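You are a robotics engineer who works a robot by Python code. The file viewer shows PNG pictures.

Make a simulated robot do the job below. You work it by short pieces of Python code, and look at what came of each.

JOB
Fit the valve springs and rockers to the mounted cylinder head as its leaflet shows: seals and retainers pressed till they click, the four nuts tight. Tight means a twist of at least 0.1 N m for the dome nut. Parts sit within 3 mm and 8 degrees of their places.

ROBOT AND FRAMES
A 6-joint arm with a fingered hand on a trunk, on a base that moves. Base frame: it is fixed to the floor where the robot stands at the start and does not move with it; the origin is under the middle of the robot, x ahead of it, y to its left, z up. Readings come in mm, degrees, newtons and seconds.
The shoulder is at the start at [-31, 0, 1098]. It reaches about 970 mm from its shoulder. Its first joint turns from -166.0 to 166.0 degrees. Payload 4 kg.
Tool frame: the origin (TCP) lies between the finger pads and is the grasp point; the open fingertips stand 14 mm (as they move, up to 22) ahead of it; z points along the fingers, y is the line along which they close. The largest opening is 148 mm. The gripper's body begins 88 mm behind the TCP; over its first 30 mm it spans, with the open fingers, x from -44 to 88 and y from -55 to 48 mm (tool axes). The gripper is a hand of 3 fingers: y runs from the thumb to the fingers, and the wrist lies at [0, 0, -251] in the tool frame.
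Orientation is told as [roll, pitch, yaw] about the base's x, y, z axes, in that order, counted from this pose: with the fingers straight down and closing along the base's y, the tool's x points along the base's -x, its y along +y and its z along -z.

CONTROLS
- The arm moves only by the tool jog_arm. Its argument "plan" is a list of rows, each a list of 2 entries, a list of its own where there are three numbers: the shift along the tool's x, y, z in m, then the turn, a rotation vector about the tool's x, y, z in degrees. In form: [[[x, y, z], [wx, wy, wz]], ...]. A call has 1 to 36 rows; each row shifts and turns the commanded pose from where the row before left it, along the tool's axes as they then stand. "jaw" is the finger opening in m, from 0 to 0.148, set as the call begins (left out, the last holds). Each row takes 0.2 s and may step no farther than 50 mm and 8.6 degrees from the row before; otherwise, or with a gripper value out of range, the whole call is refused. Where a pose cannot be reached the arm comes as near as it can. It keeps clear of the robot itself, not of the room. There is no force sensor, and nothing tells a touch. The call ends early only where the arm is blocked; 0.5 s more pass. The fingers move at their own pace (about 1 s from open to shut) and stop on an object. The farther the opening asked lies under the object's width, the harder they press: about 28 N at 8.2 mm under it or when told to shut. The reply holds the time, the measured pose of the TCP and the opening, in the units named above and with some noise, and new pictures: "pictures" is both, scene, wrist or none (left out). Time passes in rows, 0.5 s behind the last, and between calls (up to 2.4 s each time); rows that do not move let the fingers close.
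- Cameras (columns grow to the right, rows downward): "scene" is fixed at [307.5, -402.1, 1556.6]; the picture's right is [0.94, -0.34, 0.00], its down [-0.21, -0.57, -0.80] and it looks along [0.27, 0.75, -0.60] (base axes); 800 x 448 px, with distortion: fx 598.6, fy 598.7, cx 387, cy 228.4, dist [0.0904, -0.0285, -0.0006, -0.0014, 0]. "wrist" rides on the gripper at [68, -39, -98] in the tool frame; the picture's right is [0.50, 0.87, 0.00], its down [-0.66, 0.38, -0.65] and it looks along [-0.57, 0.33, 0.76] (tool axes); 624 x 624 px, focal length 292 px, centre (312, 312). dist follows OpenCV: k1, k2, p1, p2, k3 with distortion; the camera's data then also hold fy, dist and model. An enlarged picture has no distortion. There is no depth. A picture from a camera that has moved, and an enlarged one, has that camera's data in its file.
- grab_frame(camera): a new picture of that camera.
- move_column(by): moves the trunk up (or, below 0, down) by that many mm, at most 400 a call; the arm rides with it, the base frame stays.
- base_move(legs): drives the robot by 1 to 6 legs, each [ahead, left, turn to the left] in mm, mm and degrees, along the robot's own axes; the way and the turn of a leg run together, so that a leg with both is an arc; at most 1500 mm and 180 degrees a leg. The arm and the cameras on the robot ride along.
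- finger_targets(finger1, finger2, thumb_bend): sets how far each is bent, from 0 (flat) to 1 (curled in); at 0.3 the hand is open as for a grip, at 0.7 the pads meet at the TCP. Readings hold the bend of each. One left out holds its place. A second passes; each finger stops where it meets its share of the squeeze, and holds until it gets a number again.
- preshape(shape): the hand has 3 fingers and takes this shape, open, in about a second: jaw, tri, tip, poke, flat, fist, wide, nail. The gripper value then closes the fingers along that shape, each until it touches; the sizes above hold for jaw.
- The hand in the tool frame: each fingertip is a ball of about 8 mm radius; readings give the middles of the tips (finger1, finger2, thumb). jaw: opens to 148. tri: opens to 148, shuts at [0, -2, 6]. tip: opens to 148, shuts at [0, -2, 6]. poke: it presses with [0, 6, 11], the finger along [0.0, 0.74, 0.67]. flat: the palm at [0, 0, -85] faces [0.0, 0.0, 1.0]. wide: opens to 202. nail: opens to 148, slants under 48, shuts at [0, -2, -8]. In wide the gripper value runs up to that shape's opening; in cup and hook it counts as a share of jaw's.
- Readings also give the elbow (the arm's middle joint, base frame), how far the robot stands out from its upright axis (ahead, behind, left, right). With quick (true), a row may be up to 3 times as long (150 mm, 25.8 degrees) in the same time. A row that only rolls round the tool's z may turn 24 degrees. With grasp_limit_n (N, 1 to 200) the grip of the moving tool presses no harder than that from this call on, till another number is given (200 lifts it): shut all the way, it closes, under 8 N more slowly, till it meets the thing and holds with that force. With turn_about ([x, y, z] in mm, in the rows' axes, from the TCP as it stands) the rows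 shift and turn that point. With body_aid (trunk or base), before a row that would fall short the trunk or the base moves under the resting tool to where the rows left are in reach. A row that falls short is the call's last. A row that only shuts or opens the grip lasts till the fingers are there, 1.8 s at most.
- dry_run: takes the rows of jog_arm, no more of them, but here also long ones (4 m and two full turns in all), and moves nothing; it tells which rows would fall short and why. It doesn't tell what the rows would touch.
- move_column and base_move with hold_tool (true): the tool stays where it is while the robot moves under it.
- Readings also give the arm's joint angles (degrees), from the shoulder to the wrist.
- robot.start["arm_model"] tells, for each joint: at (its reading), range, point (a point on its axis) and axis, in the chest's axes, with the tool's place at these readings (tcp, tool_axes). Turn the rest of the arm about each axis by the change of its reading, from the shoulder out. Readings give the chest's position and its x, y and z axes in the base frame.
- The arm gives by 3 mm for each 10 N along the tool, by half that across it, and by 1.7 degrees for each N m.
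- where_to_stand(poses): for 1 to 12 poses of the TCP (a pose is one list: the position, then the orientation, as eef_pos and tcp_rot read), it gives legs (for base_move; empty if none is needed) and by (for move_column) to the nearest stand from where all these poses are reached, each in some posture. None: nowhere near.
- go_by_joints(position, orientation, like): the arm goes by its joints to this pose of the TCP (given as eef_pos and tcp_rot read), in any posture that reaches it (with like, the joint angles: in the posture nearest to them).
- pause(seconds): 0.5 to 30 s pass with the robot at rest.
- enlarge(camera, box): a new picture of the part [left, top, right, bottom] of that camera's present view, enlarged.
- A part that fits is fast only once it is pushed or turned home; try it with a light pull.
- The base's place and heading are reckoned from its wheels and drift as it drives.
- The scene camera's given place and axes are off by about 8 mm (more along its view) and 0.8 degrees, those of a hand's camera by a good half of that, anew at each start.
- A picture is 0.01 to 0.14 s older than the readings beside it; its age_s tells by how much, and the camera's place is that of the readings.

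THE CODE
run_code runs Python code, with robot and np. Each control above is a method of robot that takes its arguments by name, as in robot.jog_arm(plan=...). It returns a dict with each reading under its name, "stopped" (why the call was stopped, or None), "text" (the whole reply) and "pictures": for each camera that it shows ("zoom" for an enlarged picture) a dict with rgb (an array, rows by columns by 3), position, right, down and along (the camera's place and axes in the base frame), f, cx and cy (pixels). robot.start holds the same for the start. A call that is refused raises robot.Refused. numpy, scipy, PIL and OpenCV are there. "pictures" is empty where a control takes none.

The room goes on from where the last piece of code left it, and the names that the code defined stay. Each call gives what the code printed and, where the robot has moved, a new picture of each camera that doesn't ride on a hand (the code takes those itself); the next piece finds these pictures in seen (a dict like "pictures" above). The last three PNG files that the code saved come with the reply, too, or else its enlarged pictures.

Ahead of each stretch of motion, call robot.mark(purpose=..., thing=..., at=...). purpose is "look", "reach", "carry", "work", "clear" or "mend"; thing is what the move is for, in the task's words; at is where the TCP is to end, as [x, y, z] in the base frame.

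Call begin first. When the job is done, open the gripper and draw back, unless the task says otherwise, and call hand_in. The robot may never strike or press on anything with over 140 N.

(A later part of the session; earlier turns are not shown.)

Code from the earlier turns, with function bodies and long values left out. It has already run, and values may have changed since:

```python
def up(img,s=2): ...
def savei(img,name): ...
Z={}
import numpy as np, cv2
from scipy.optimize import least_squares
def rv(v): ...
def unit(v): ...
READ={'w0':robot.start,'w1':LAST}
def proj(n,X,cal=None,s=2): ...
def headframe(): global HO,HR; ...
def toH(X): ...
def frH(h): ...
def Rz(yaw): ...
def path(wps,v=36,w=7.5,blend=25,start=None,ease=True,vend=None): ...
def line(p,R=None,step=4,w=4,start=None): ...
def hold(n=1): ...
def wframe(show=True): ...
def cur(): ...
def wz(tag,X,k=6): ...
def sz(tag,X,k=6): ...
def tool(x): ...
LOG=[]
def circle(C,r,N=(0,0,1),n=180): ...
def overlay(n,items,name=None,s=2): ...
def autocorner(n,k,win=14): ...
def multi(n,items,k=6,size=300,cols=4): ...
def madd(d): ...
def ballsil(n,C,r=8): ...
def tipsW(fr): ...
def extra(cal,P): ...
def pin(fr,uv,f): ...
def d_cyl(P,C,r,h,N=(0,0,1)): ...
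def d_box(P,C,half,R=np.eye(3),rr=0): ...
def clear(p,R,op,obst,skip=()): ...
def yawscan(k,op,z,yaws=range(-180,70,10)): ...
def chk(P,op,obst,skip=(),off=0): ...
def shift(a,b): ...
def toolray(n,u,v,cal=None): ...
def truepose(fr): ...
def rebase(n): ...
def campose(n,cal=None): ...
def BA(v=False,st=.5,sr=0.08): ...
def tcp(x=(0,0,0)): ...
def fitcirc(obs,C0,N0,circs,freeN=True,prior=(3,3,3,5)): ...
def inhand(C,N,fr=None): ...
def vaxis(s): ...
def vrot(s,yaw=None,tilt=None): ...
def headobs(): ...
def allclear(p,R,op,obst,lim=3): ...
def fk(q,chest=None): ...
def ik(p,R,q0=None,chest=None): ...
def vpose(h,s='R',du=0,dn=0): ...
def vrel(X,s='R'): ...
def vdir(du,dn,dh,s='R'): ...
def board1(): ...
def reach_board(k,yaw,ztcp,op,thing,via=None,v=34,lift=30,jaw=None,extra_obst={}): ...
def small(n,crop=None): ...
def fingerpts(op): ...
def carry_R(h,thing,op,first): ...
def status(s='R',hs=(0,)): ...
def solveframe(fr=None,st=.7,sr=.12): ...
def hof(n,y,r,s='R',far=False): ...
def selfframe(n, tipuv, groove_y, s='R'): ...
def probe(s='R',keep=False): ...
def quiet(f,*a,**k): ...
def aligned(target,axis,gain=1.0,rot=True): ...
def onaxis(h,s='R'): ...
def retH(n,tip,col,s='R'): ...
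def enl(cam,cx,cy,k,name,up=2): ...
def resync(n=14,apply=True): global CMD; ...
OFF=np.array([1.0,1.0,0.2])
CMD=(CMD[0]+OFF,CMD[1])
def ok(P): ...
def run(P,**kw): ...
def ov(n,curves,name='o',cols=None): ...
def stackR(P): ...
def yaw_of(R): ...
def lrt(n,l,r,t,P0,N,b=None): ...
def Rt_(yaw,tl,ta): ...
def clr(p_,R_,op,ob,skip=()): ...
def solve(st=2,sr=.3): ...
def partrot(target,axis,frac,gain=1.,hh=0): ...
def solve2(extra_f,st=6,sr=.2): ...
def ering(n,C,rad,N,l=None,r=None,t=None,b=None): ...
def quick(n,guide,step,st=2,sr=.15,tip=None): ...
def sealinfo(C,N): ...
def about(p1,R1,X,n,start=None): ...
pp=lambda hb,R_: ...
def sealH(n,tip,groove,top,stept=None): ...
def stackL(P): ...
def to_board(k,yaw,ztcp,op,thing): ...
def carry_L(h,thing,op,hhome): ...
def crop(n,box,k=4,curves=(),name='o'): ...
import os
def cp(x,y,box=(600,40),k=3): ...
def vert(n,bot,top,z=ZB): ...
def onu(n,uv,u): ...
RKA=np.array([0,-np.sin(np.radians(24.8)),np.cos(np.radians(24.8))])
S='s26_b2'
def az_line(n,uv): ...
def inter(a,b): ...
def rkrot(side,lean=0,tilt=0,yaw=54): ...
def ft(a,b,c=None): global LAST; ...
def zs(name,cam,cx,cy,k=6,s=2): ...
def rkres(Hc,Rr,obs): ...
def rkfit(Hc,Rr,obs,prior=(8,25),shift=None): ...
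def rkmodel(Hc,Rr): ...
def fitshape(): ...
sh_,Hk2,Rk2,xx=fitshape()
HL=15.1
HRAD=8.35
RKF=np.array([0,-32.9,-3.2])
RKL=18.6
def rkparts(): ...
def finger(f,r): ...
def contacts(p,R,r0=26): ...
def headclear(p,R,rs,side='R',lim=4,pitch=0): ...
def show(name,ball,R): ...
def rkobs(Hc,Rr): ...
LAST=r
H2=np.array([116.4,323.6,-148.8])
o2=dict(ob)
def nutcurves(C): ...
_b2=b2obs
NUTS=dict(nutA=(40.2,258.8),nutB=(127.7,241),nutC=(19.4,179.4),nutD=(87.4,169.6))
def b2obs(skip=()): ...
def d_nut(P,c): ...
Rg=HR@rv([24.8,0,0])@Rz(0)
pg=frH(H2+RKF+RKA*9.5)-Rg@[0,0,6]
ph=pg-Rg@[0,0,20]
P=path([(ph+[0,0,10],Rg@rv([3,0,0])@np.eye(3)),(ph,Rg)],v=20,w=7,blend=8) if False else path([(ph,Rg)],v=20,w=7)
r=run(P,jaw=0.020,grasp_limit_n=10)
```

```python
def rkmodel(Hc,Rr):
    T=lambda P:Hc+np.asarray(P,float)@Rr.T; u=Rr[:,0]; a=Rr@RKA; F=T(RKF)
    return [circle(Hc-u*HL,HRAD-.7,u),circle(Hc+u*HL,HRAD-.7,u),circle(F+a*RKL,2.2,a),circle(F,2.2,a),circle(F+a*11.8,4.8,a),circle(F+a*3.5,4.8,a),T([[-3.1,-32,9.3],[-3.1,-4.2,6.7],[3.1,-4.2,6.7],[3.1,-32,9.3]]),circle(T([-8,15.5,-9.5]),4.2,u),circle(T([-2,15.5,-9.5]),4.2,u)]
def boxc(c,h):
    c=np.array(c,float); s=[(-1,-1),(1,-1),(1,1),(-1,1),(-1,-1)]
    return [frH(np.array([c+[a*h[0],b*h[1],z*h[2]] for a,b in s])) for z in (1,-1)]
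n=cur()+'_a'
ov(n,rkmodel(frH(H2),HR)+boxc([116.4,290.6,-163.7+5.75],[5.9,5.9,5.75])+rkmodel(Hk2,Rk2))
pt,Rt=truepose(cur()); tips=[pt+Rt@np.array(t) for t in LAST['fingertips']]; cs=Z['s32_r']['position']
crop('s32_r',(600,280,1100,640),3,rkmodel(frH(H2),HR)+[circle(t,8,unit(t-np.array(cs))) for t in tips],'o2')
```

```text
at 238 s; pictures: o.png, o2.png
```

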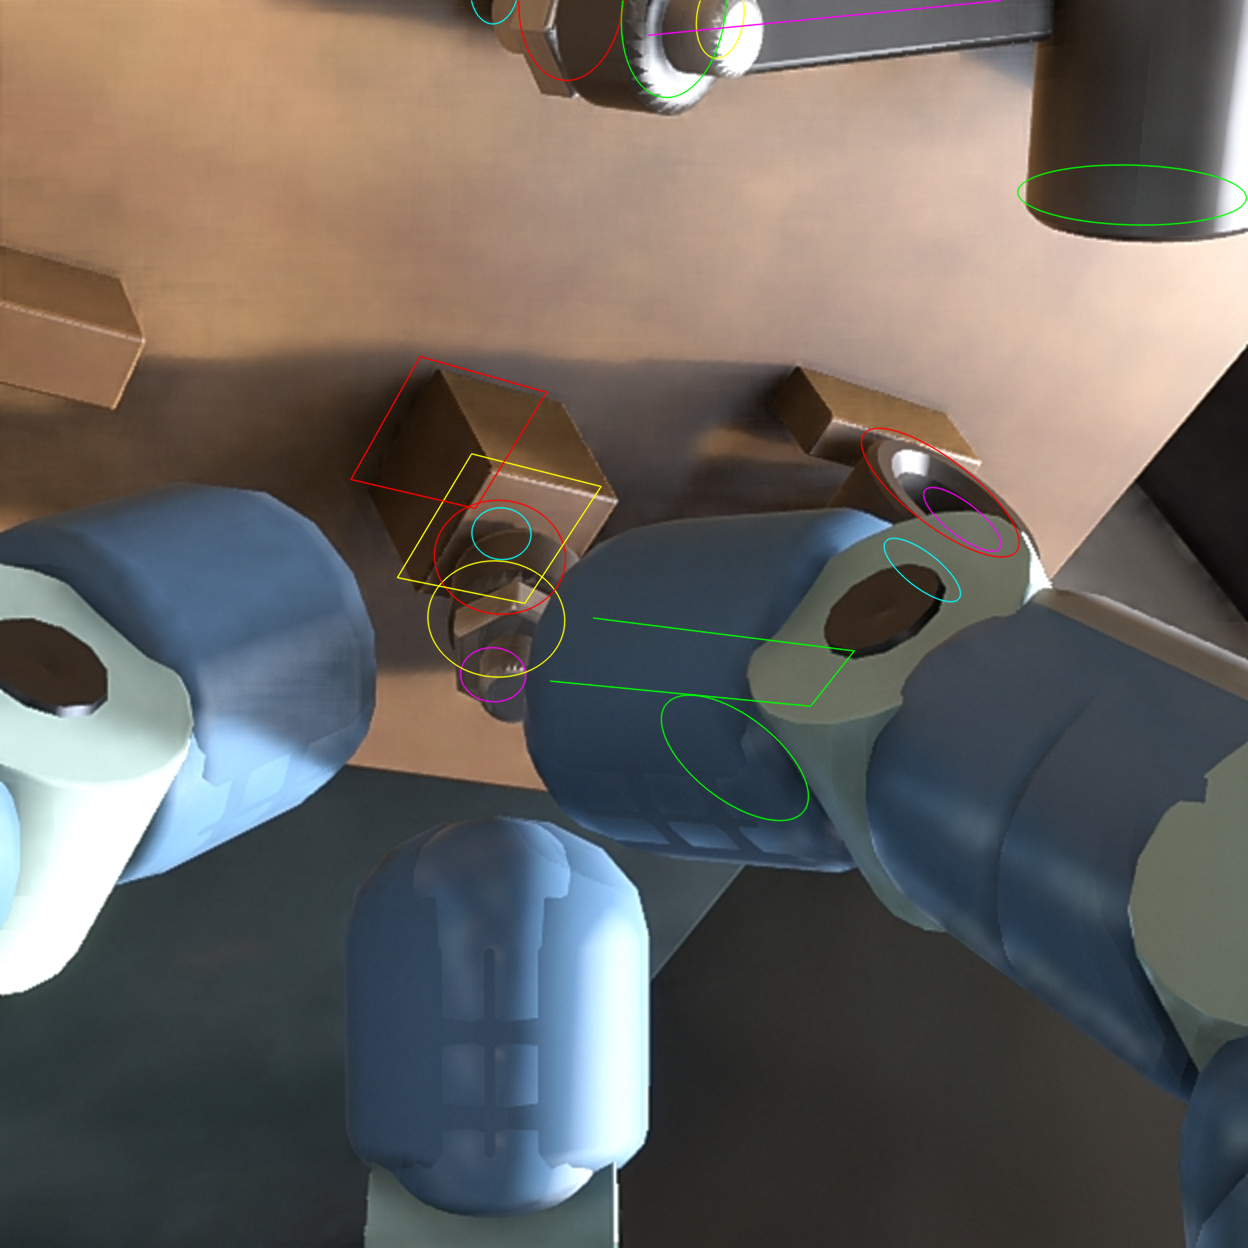

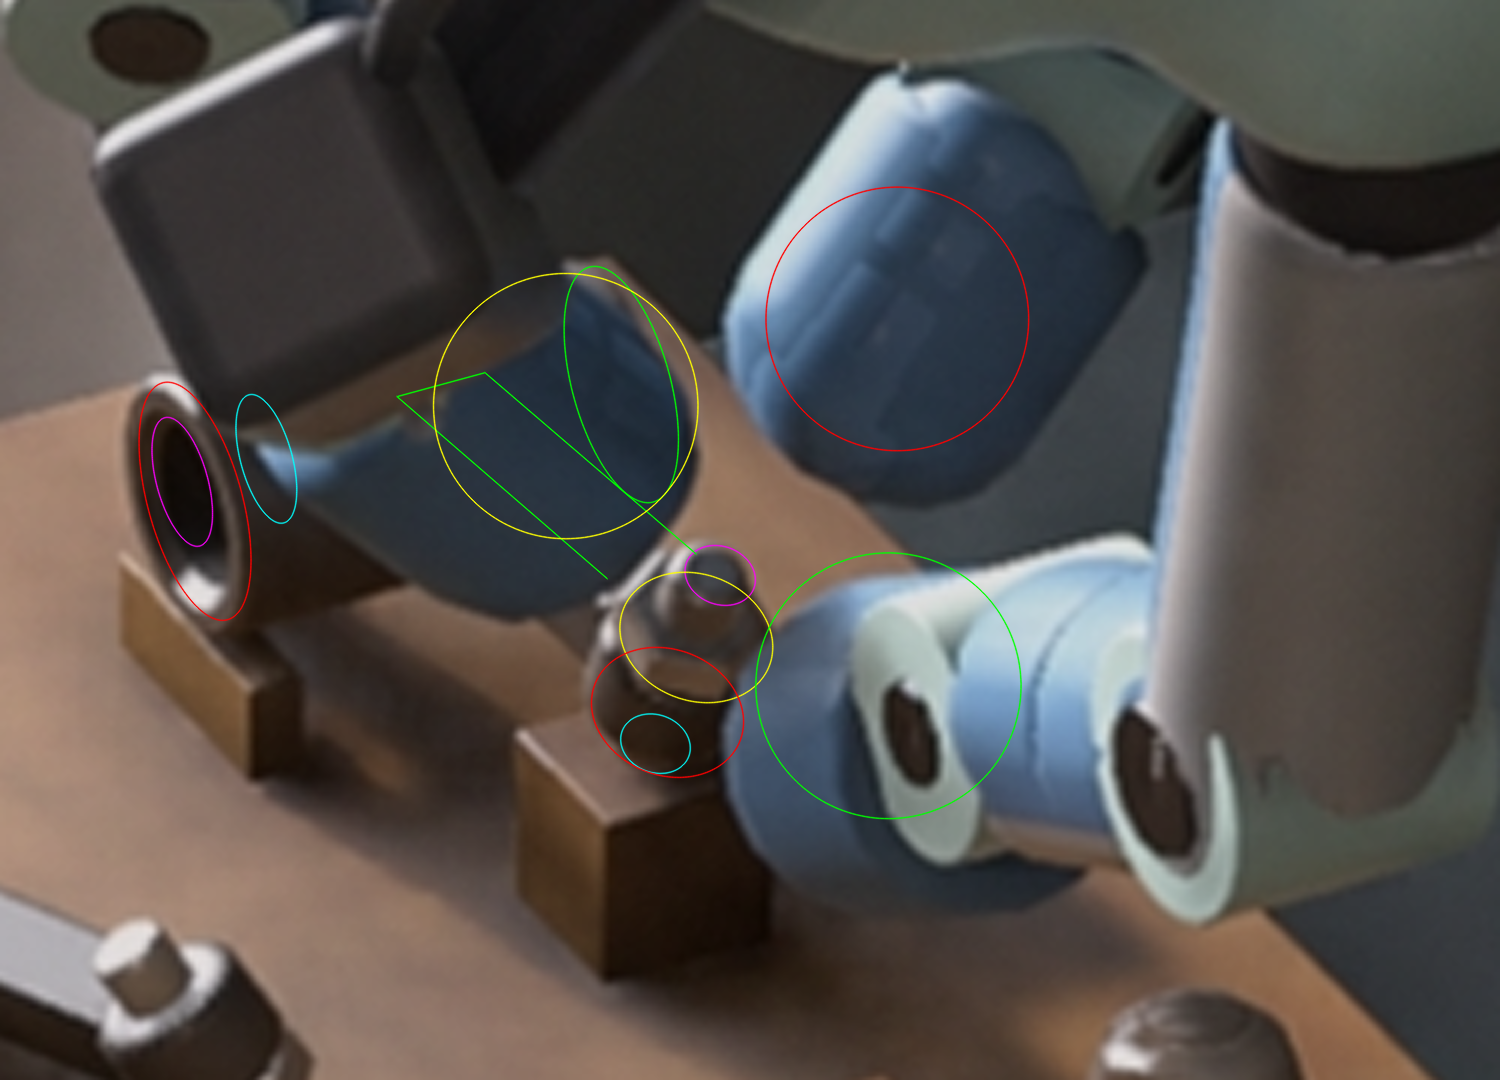

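```python
def offs(n,L,prior=(0,0,0),sd=(3,3,.7)):
    """true hand minus commanded hand, from known points"""
    f=lambda x:np.r_[np.concatenate([(proj(n,X-x)-np.array(uv))/2 for X,uv in L]),(x-np.array(prior))/np.array(sd)]
    s=least_squares(f,np.zeros(3)); print('hand offset',s.x.round(2),'res',(s.fun[:-3]*2).round(0)); return s.x
rd=lambda:np.array(LAST['eef_pos'])+OFF-CMD[0]
print(rd())
b=np.array([116.0,290.6,-163.7])
e=offs(n,[(frH(b+[-5.9,-5.9,11.5]),(491,467)),(frH(b+[-5.9,5.9,11.5]),(617,498)),(frH(b+[-5.9,-5.9,0]),(440,371)),(frH(b+[5.9,-5.9,0]),(370,490)),(frH(H2+[-.4,0,0]+RKF+RKA*RKL),(507,697))],prior=rd())
H2=H2+[-.4,0,0]
pg=frH(H2+RKF+RKA*9.5)-Rg@[0,0,6]-e
r=run([(CMD[0]+(pg-Rg@[0,0,18]-CMD[0]),Rg)]+hold(1)[:0]+line(pg,Rg,step=5,start=(pg-Rg@[0,0,18],Rg)),jaw=0.0232); print(r['fingertips'],rd()); wframe(False); wz('a',frH(H2+[0,-25,5]),3.5); sz('r',frH(H2+[0,-25,10]),6)
```

```text
[-0.6  -0.29 -0.03]
hand offset [-0.42 -1.37 -1.05] res [-1.  2.  1.  3. -3. -0. -2.  3.  5. -7.]
t 239.5 pos [699.1 631.2 846.3] rot [24.5, 0.1, 8.3] grip 22.0 | meas-cmd (tool) [ 1.17 -0.45 -0.07] [0.3  0.04 0.16] stopped None
[[16.1, 9.8, 5.8], [-17.0, 9.8, 6.2], [-0.2, -18.1, 6.1]] [-0.09  0.4   0.07]
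frame w106
s33_r
at 239 s; pictures: scene, w106_a.png, s33_r.png
```

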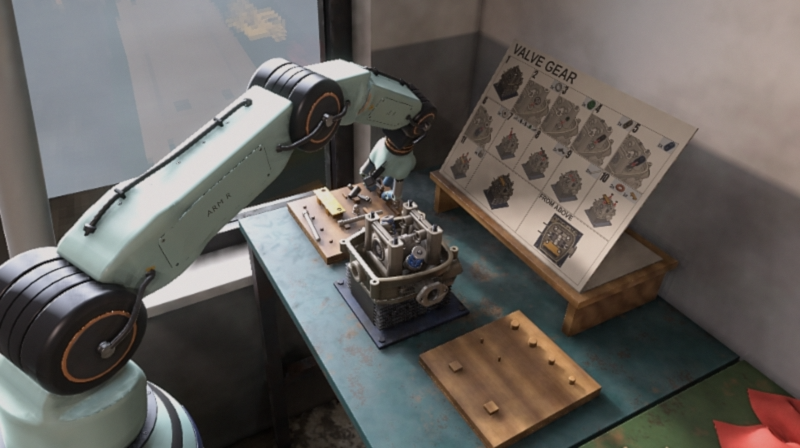

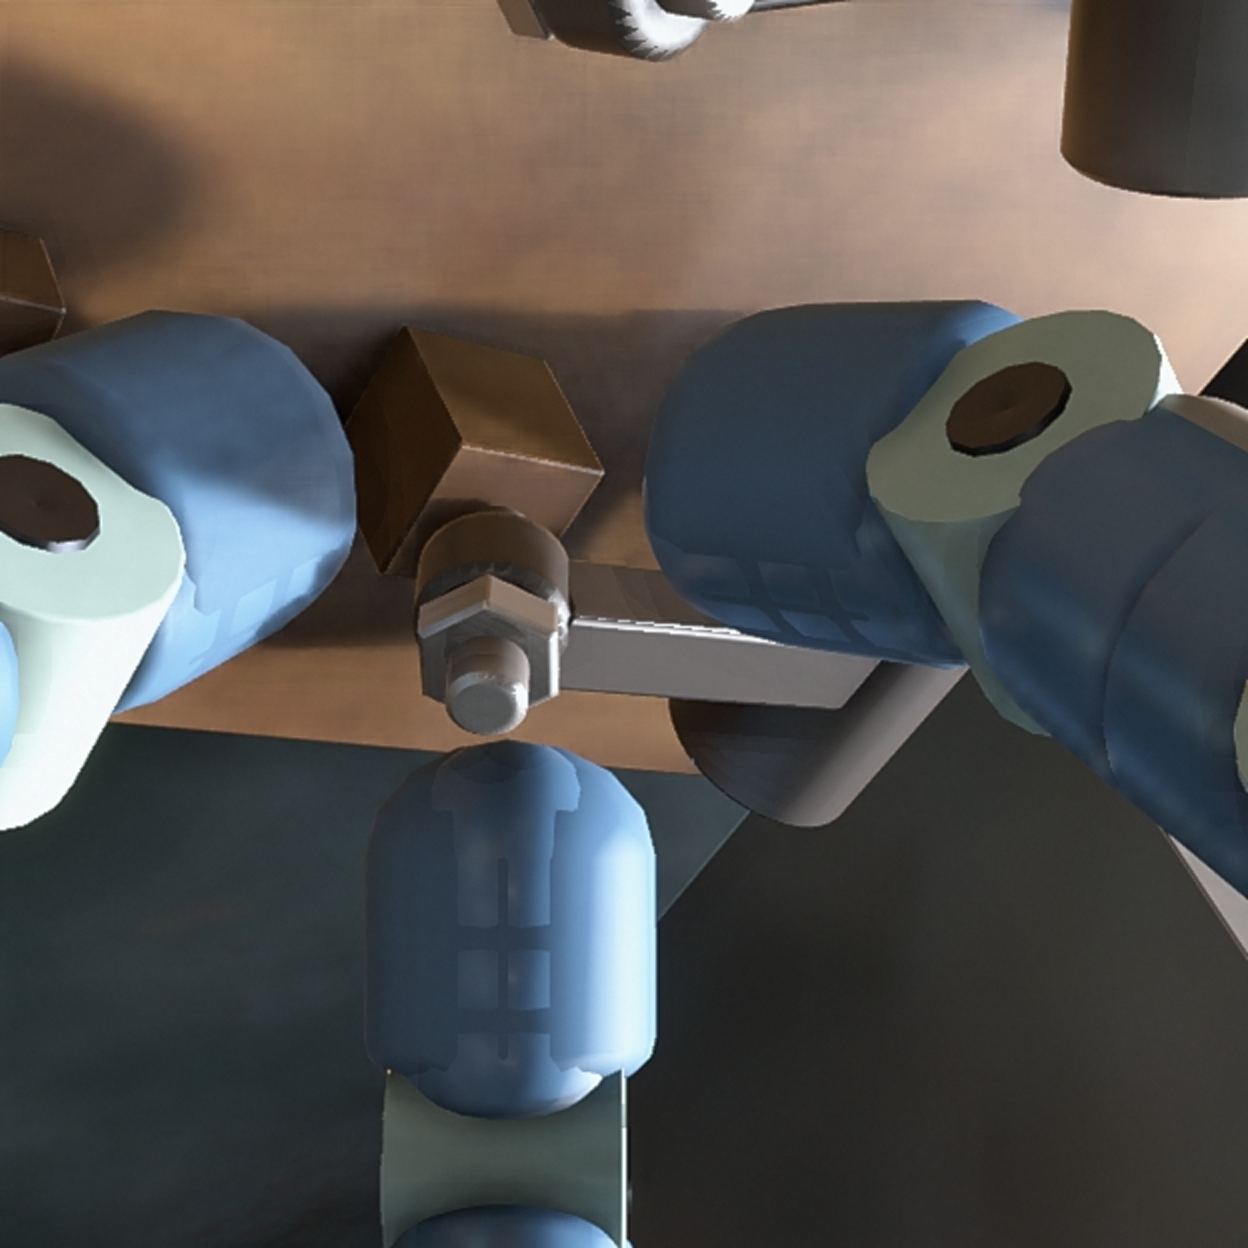

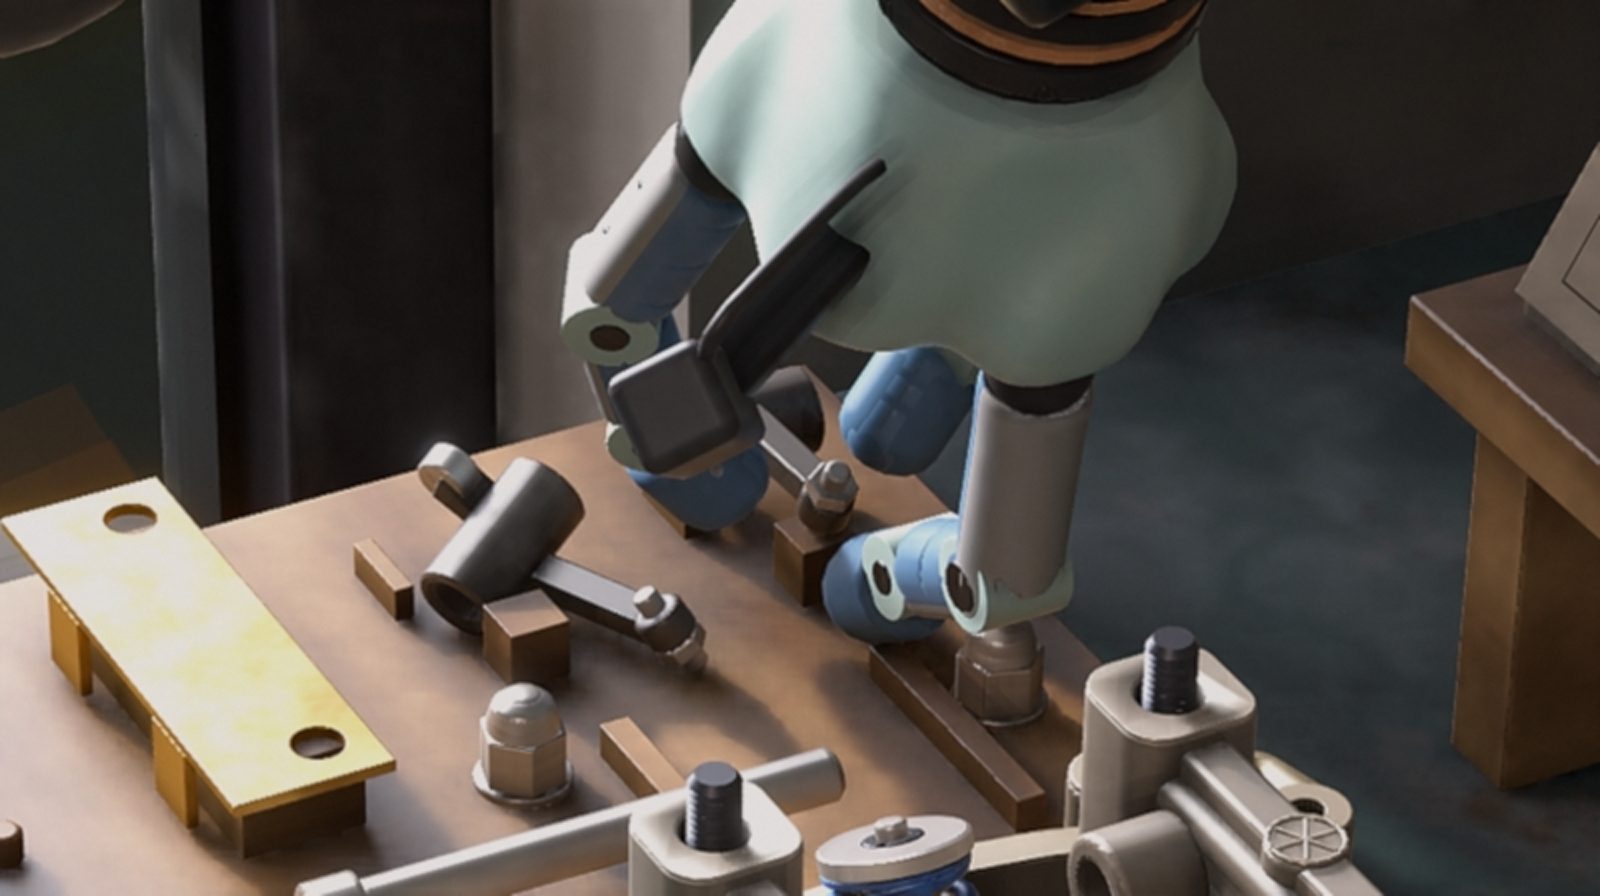

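```python
n=cur()+'_a'
e=offs(n,[(frH(b+[-5.9,-5.9,11.5]),(463,446)),(frH(b+[-5.9,5.9,11.5]),(604,471)),(frH(b+[-5.9,-5.9,0]),(408,327)),(frH(b+[5.9,-5.9,11.5]),(385,572)),(frH(H2+RKF+RKA*RKL),(485,706))],prior=(-.2,-.8,-.5),sd=(2,2,1))
print('boss in hand',(frH(H2+RKF+RKA*9.5)-CMD[0]-e)@CMD[1])
tips=[CMD[0]+e+CMD[1]@np.array(t) for t in LAST['fingertips']]
ov(n,rkmodel(frH(H2)-e,HR)+[circle(t-e,8,unit(t-campose(cur())[0])) for t in tips])
crop('s33_r',(600,330,1100,690),3,rkmodel(frH(H2),HR)+[circle(t,8,unit(t-np.array(cs))) for t in tips],'o2')
```

```text
hand offset [ 0.31 -0.5  -0.43] res [-0. -2.  4.  2. -2.  2. -4.  3.  1. -5.]
boss in hand [ 0.85 -0.95  6.24]
at 239 s; pictures: o.png, o2.png
```

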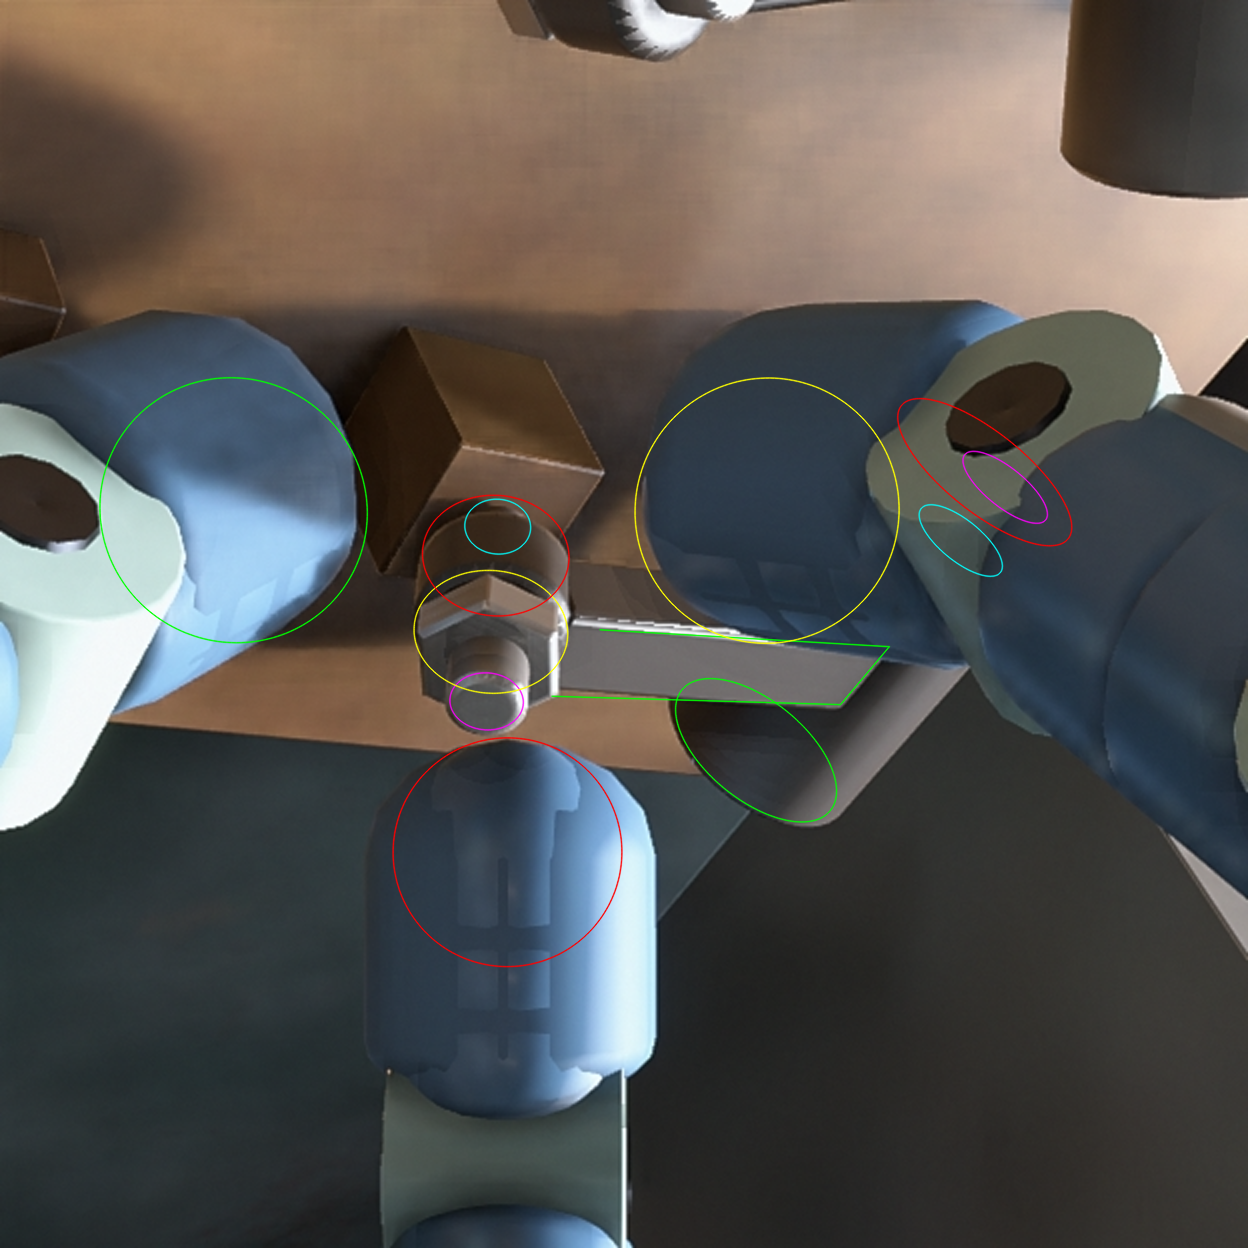

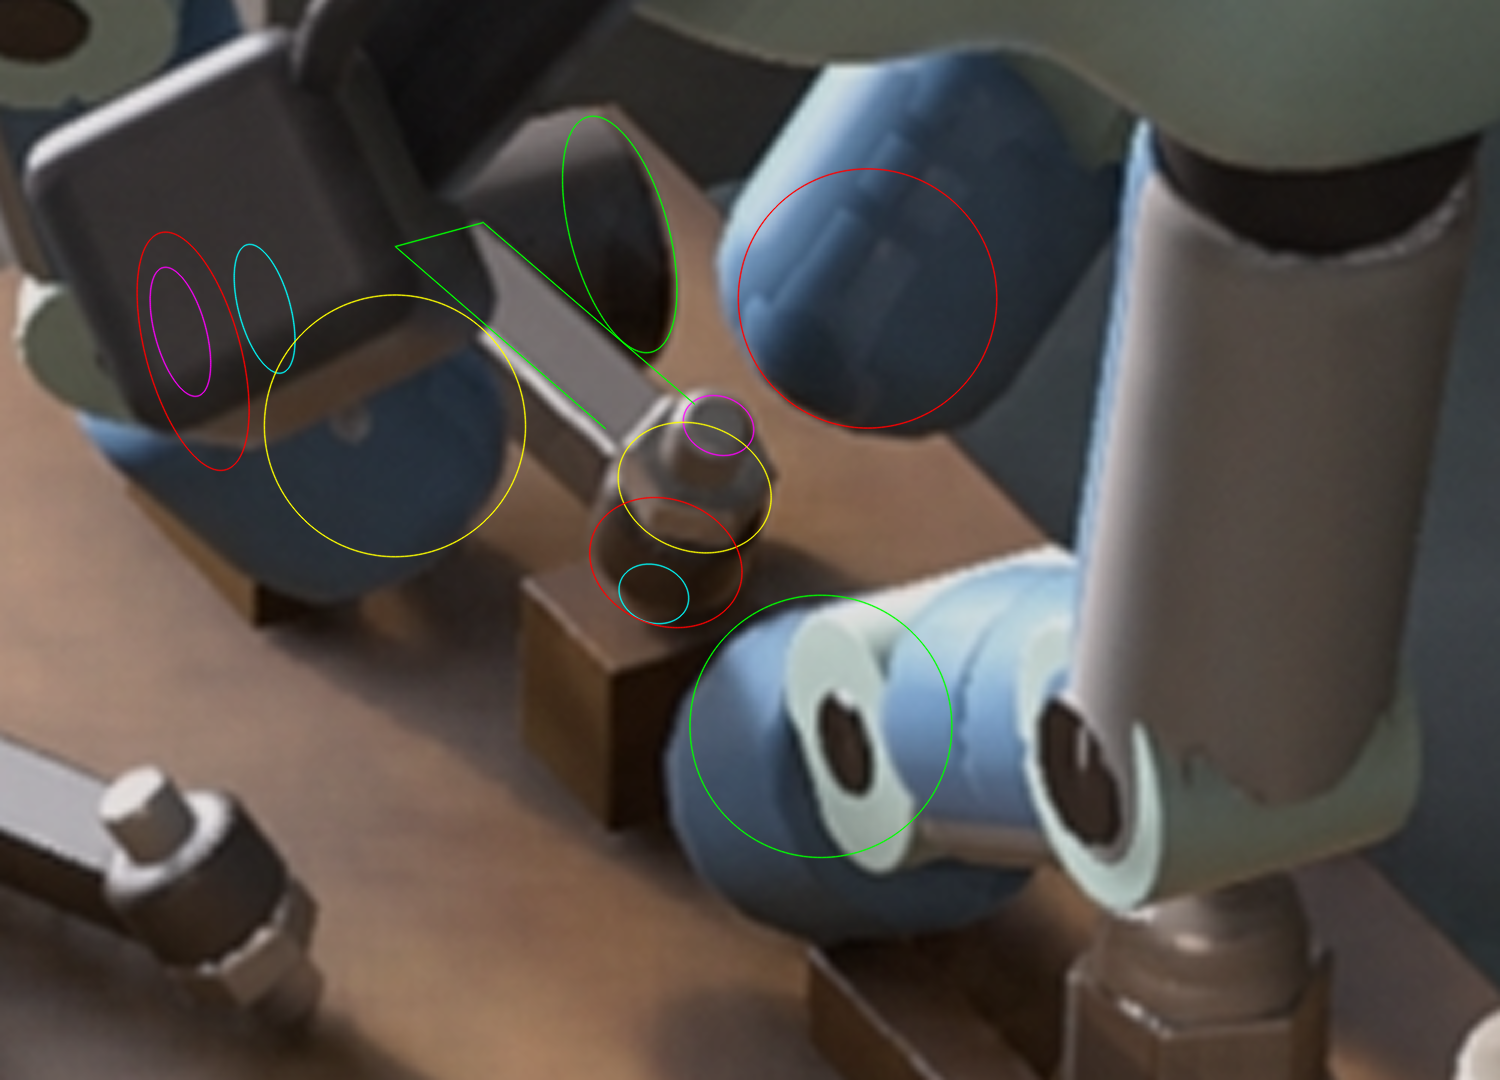

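```python
r=run(hold(1),jaw=0.0,grasp_limit_n=7); print(r['fingertips']); wframe(False); wz('a',frH(H2+[0,-25,5]),3.5)
robot.mark(purpose='carry',thing='second rocker',at=frH([0,-62,-16]).round().tolist())
r=run(hold(1)+line(CMD[0]+[0,0,5],Rg,step=2.5),jaw=0.0,grasp_limit_n=14); print(r['fingertips']); wframe(False); wz('a',frH(H2+[0,-25,10]),3.5); sz('r',frH(H2+[0,-25,10]),6)
```

```text
t 240.6 pos [699.1 631.3 846.2] rot [24.5, 0.1, 8.3] grip 4.7 | meas-cmd (tool) [ 1.15 -0.4   0.06] [0.3  0.04 0.16] stopped None
[[9.6, 4.7, 6.2], [-9.0, 4.5, 6.1], [-0.2, -9.9, 5.8]]
frame w107
t 241.5 pos [698.9 631.5 851.6] rot [24.5, 0.0, 8.3] grip 6.1 | meas-cmd (tool) [ 1.32 -0.03 -0.2 ] [ 0.3  -0.05  0.12] stopped None
[[8.6, 5.6, 4.8], [-8.6, 4.9, 4.8], [-0.2, -8.6, 4.3]]
frame w108
s34_r
at 242 s; pictures: scene, w107_a.png, w108_a.png, s34_r.png
```

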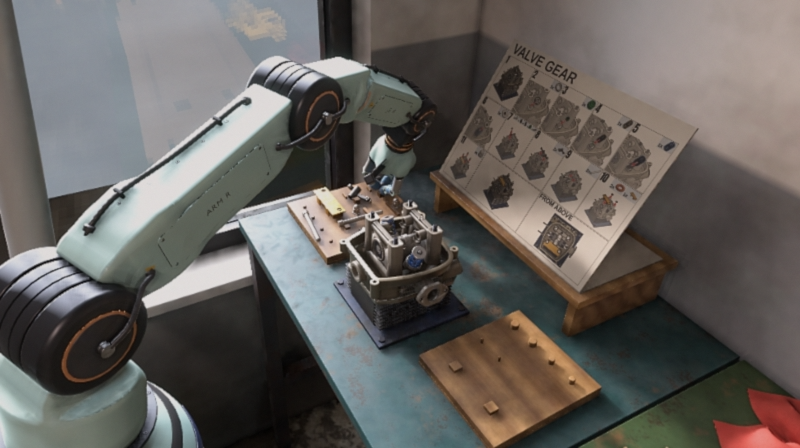

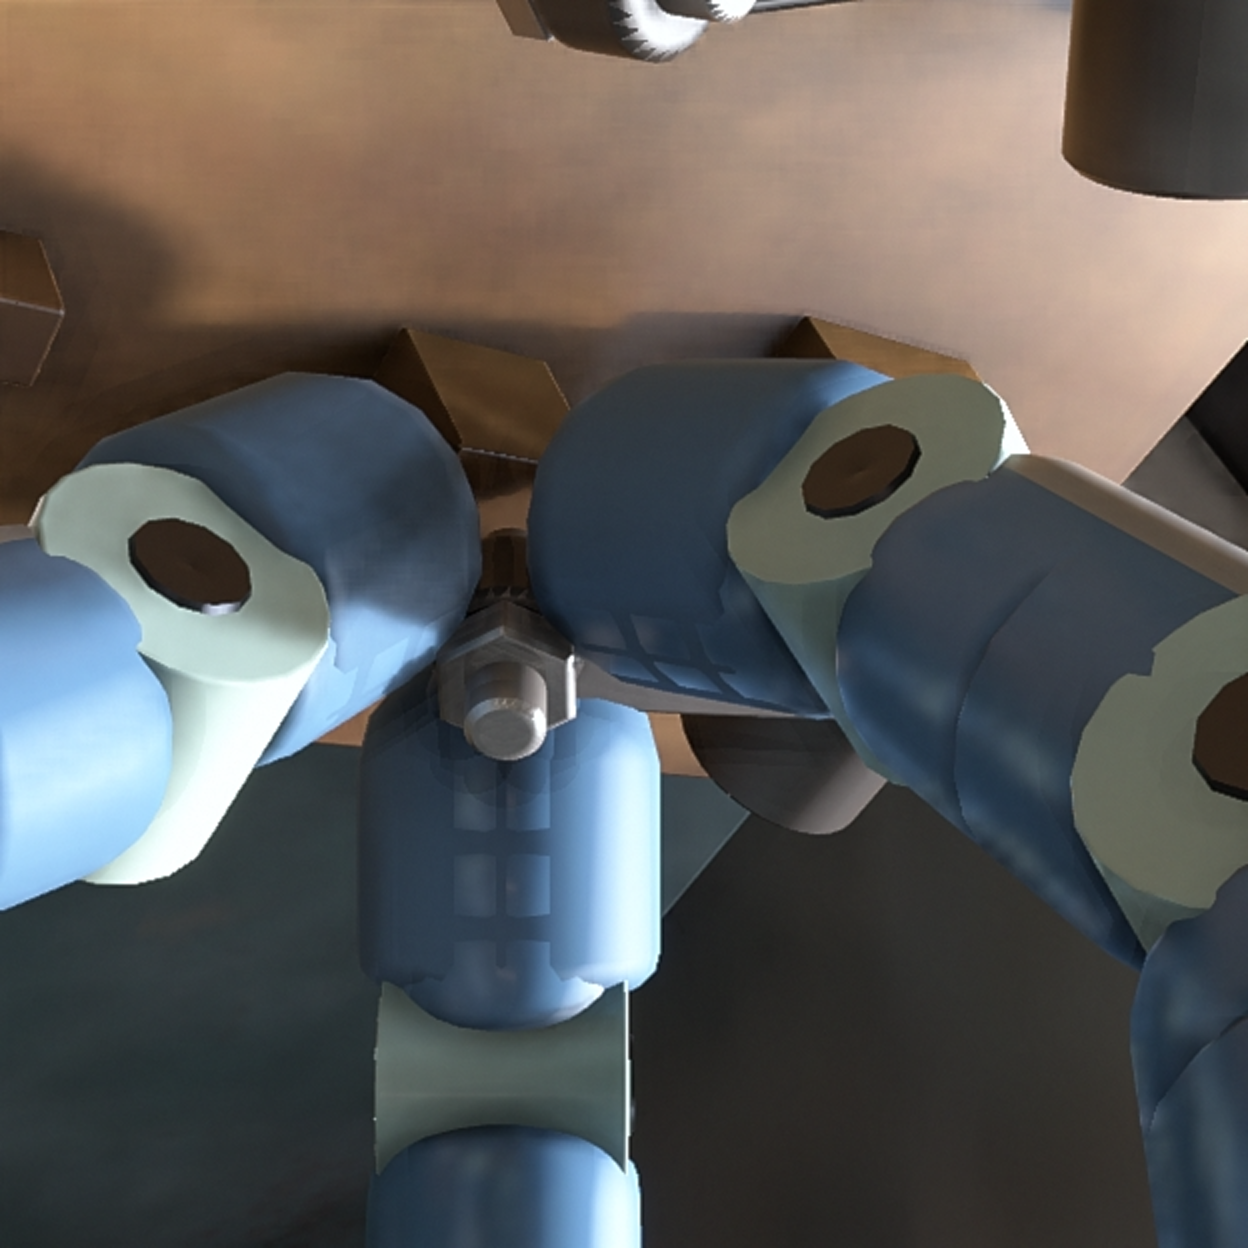

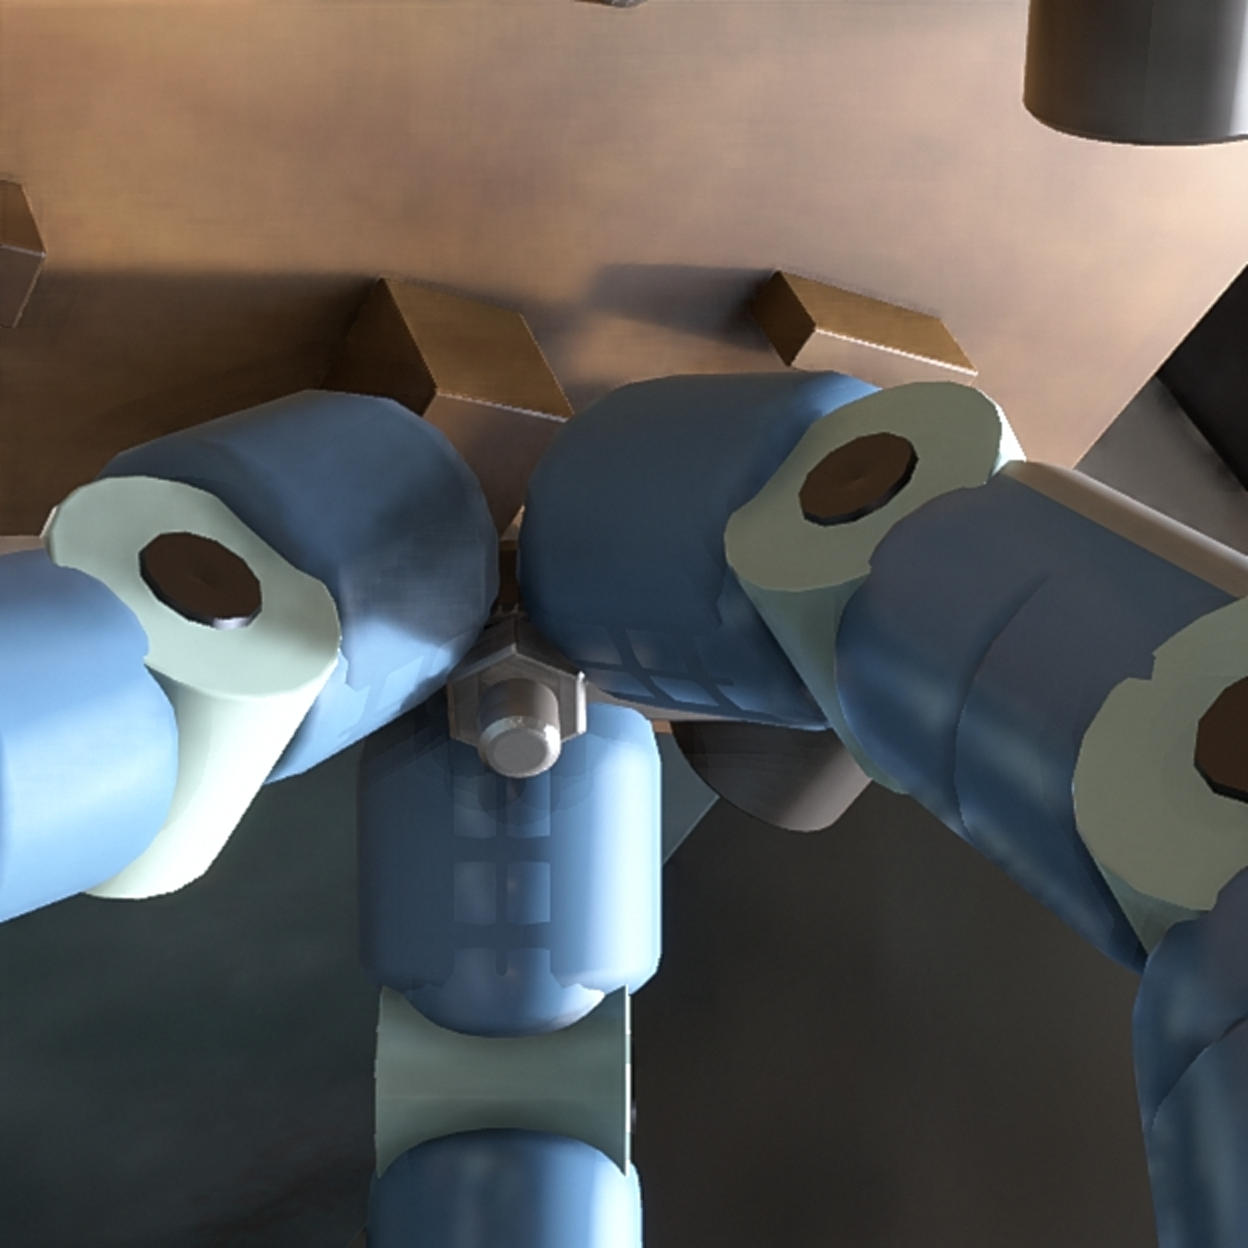

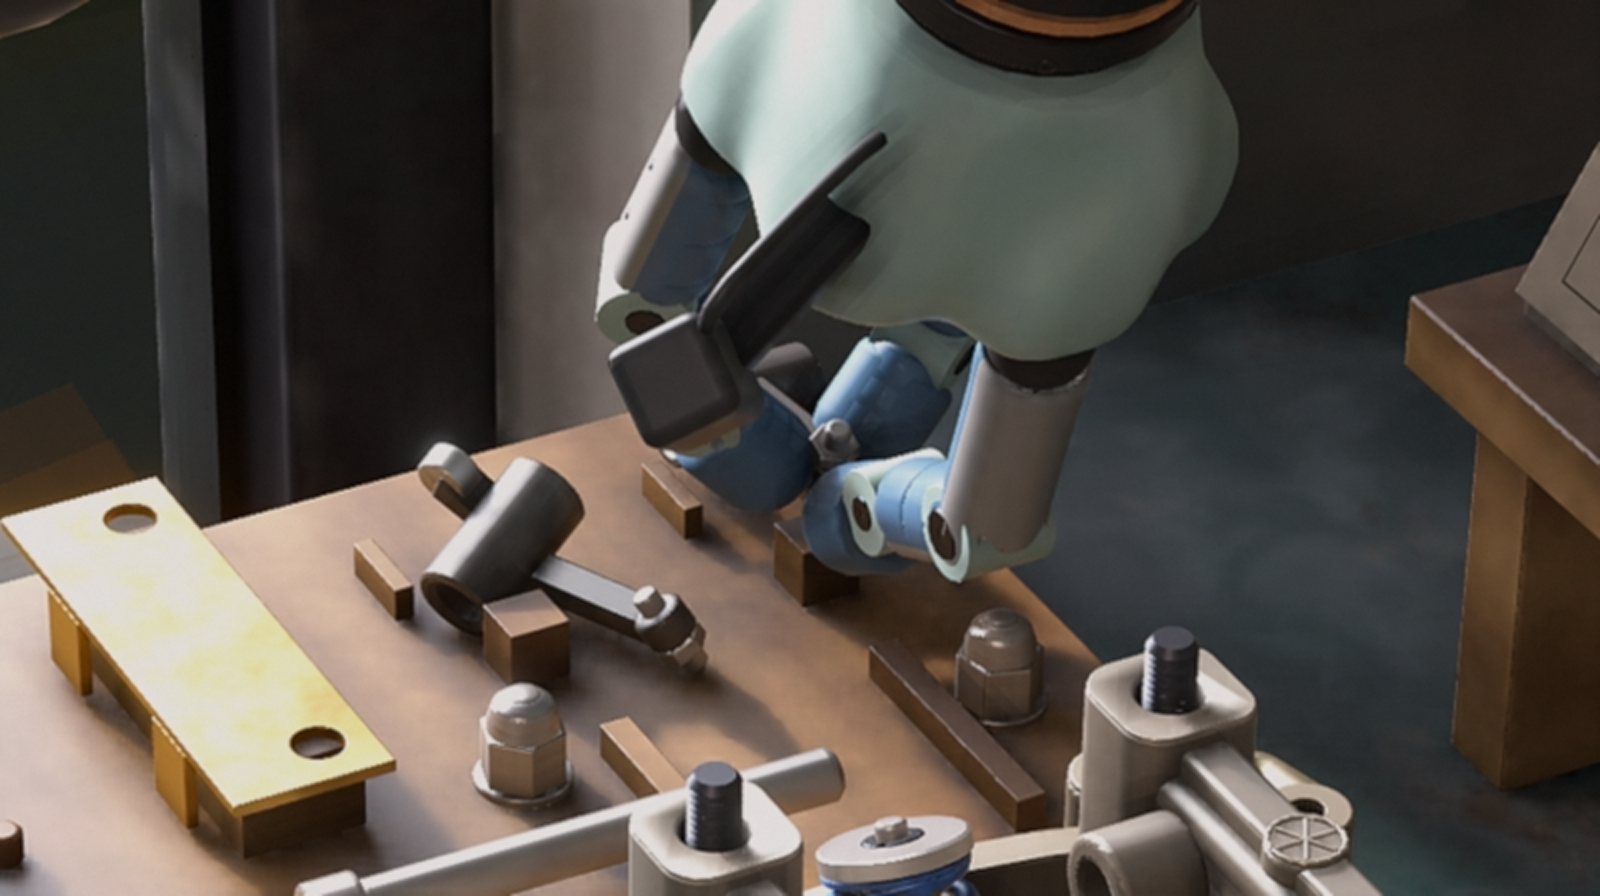

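```python
def samezoom(tag,ref,k,X):  # same place in the hand
    wz(tag,tcp(X),k)
XT=(frH(H2+[0,-25,10])-CMD[0])@CMD[1]
r=robot.pause(seconds=2); LAST=r; print(r['fingertips'],r['grip_width']); wframe(False); wz('a',tcp(XT),3.5)
a=up(Z['w108_a']['rgb'])[560:900,400:950]; b_=up(Z[cur()+'_a']['rgb'])[560:900,400:950]
os.remove(cur()+'_a.png'); savei(cv2.resize(np.vstack([a,b_]),None,fx=2,fy=2,interpolation=cv2.INTER_CUBIC),'o.png')
```

```text
[[8.6, 5.6, 4.8], [-8.6, 4.9, 4.8], [-0.2, -8.6, 4.3]] 6.1
frame w109
at 244 s; pictures: scene, o.png
```

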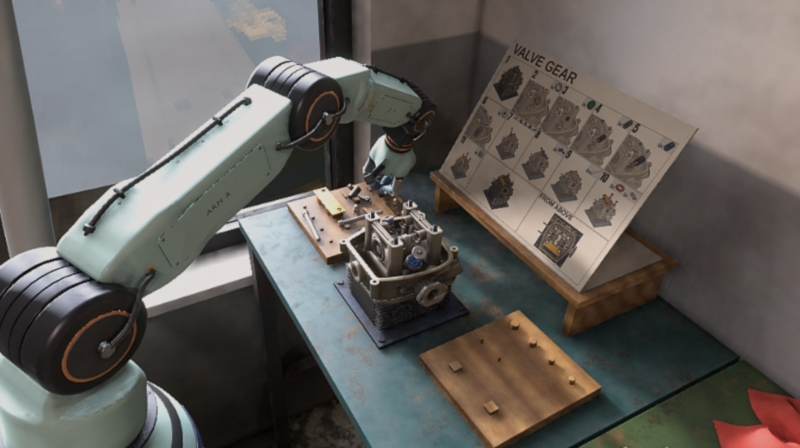

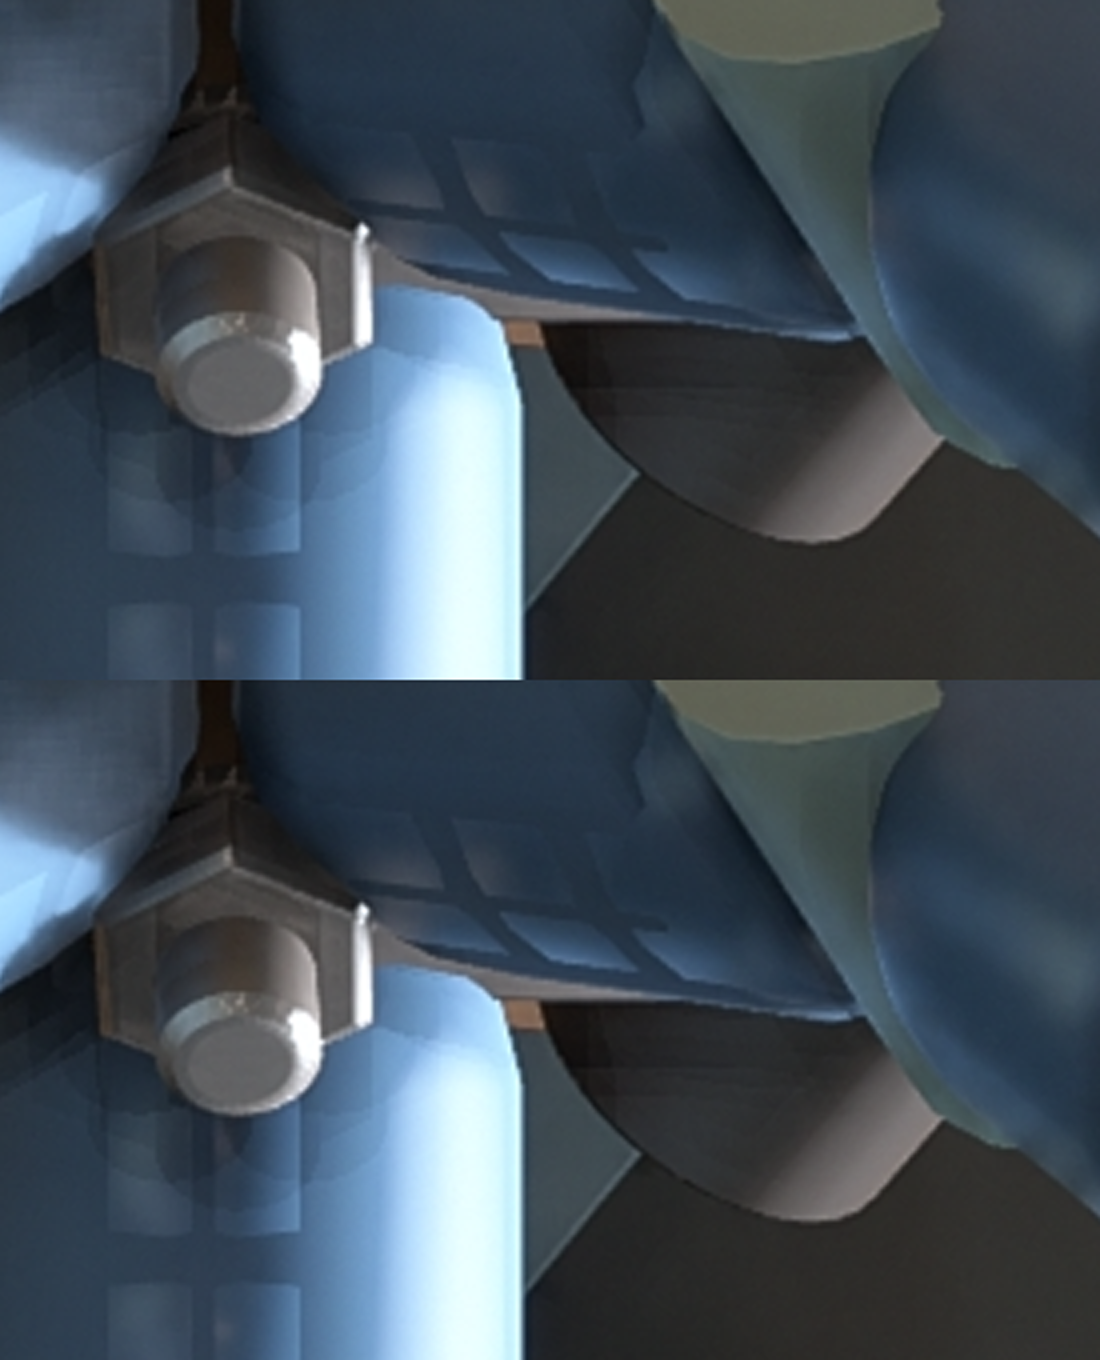

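```python
def rkpts():
    P=[[u,0,0] for u in np.linspace(-11,11,5)]; R_=[8.4]*5
    P+=[[s*HL,7.6*np.cos(a),7.6*np.sin(a)] for s in (-1,1) for a in np.radians(range(0,360,20))]; R_+=[0]*36
    P+=[[0,v,5] for v in (-10,-18,-26)]+[list(RKF+RKA*h) for h in (2.3,8,16)]+[[-5,15.5,-9.5]]; R_+=[4,4,4,2.3,4.8,2.3,4.2]
    return np.array(P,float),np.array(R_)
def chkpart(P,Q,RR,obst,skip=(),start=None):
    """Q: the part's points in the tool frame"""
    S_=[start or CMD]+list(P); w=(99,)
    for i,(a,b) in enumerate(zip(S_[:-1],S_[1:])):
        for q in line(b[0],b[1],step=3,w=3,start=a):
            X=q[0]+Q@q[1].T
            for k,f in obst.items():
                if k in skip: continue
                d=(f(X)-RR).min()
                if d<w[0]: w=(round(float(d),1),k,i)
    print('part clearance',w); return w[0]
RIN=Rg.T@HR; HIN=np.array([0,0,5.])+RIN@(-(RKF+RKA*9.5))   # rocker axes and hub centre in the tool frame
def rkpose(side,off=(0,0,0),pitch=0):
    B=(HR if side=='R' else HR@rv([0,0,180]))@rv([-pitch,0,0]); R=B@RIN.T
    return frH(np.array([0,-23 if side=='R' else 23,-26.5])+off)-R@HIN,R
ph,Rh=rkpose('R',(0,0,22)); print(ph,toH(ph))
P=path([(CMD[0]+[0,-8,45],Rg),((680,520,1012),Rg),(frH([8,40,46]),Rg),(ph+[0,0,20],Rh),(ph,Rh)],v=30,blend=40)
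o2.pop('rk2',None); Q,RR=rkpts(); chk(P,8,o2); chkpart(P[1:],HIN+Q@RIN.T,RR,o2,start=P[0])
```

```text
[635.76 270.98 988.77] [ -0.   -61.98   5.46]
rows 19 least clearance (7.0, 'adjblk2:f2.0', 0)
part clearance (6.0, 'bossNR', 17)
at 244 s; pictures: none, as the robot has not moved
```

```python
r=run(P); print(r['fingertips'],rd()); wframe(); wz('a',frH([5,-35,-10]),3); sz('v',frH([0,-30,-10]),6)
```

```text
t 247.8 pos [633.8 270.3 988.7] rot [24.5, 0.1, 8.3] grip 6.2 | meas-cmd (tool) [ 2.04 -0.38 -0.1 ] [0.3  0.04 0.16] stopped None
[[8.6, 5.6, 4.8], [-8.6, 4.9, 4.8], [-0.2, -8.6, 4.3]] [-0.96  0.32  0.13]
frame w110
s35_v
at 248 s; pictures: scene, w110.png, w110_a.png, s35_v.png
```

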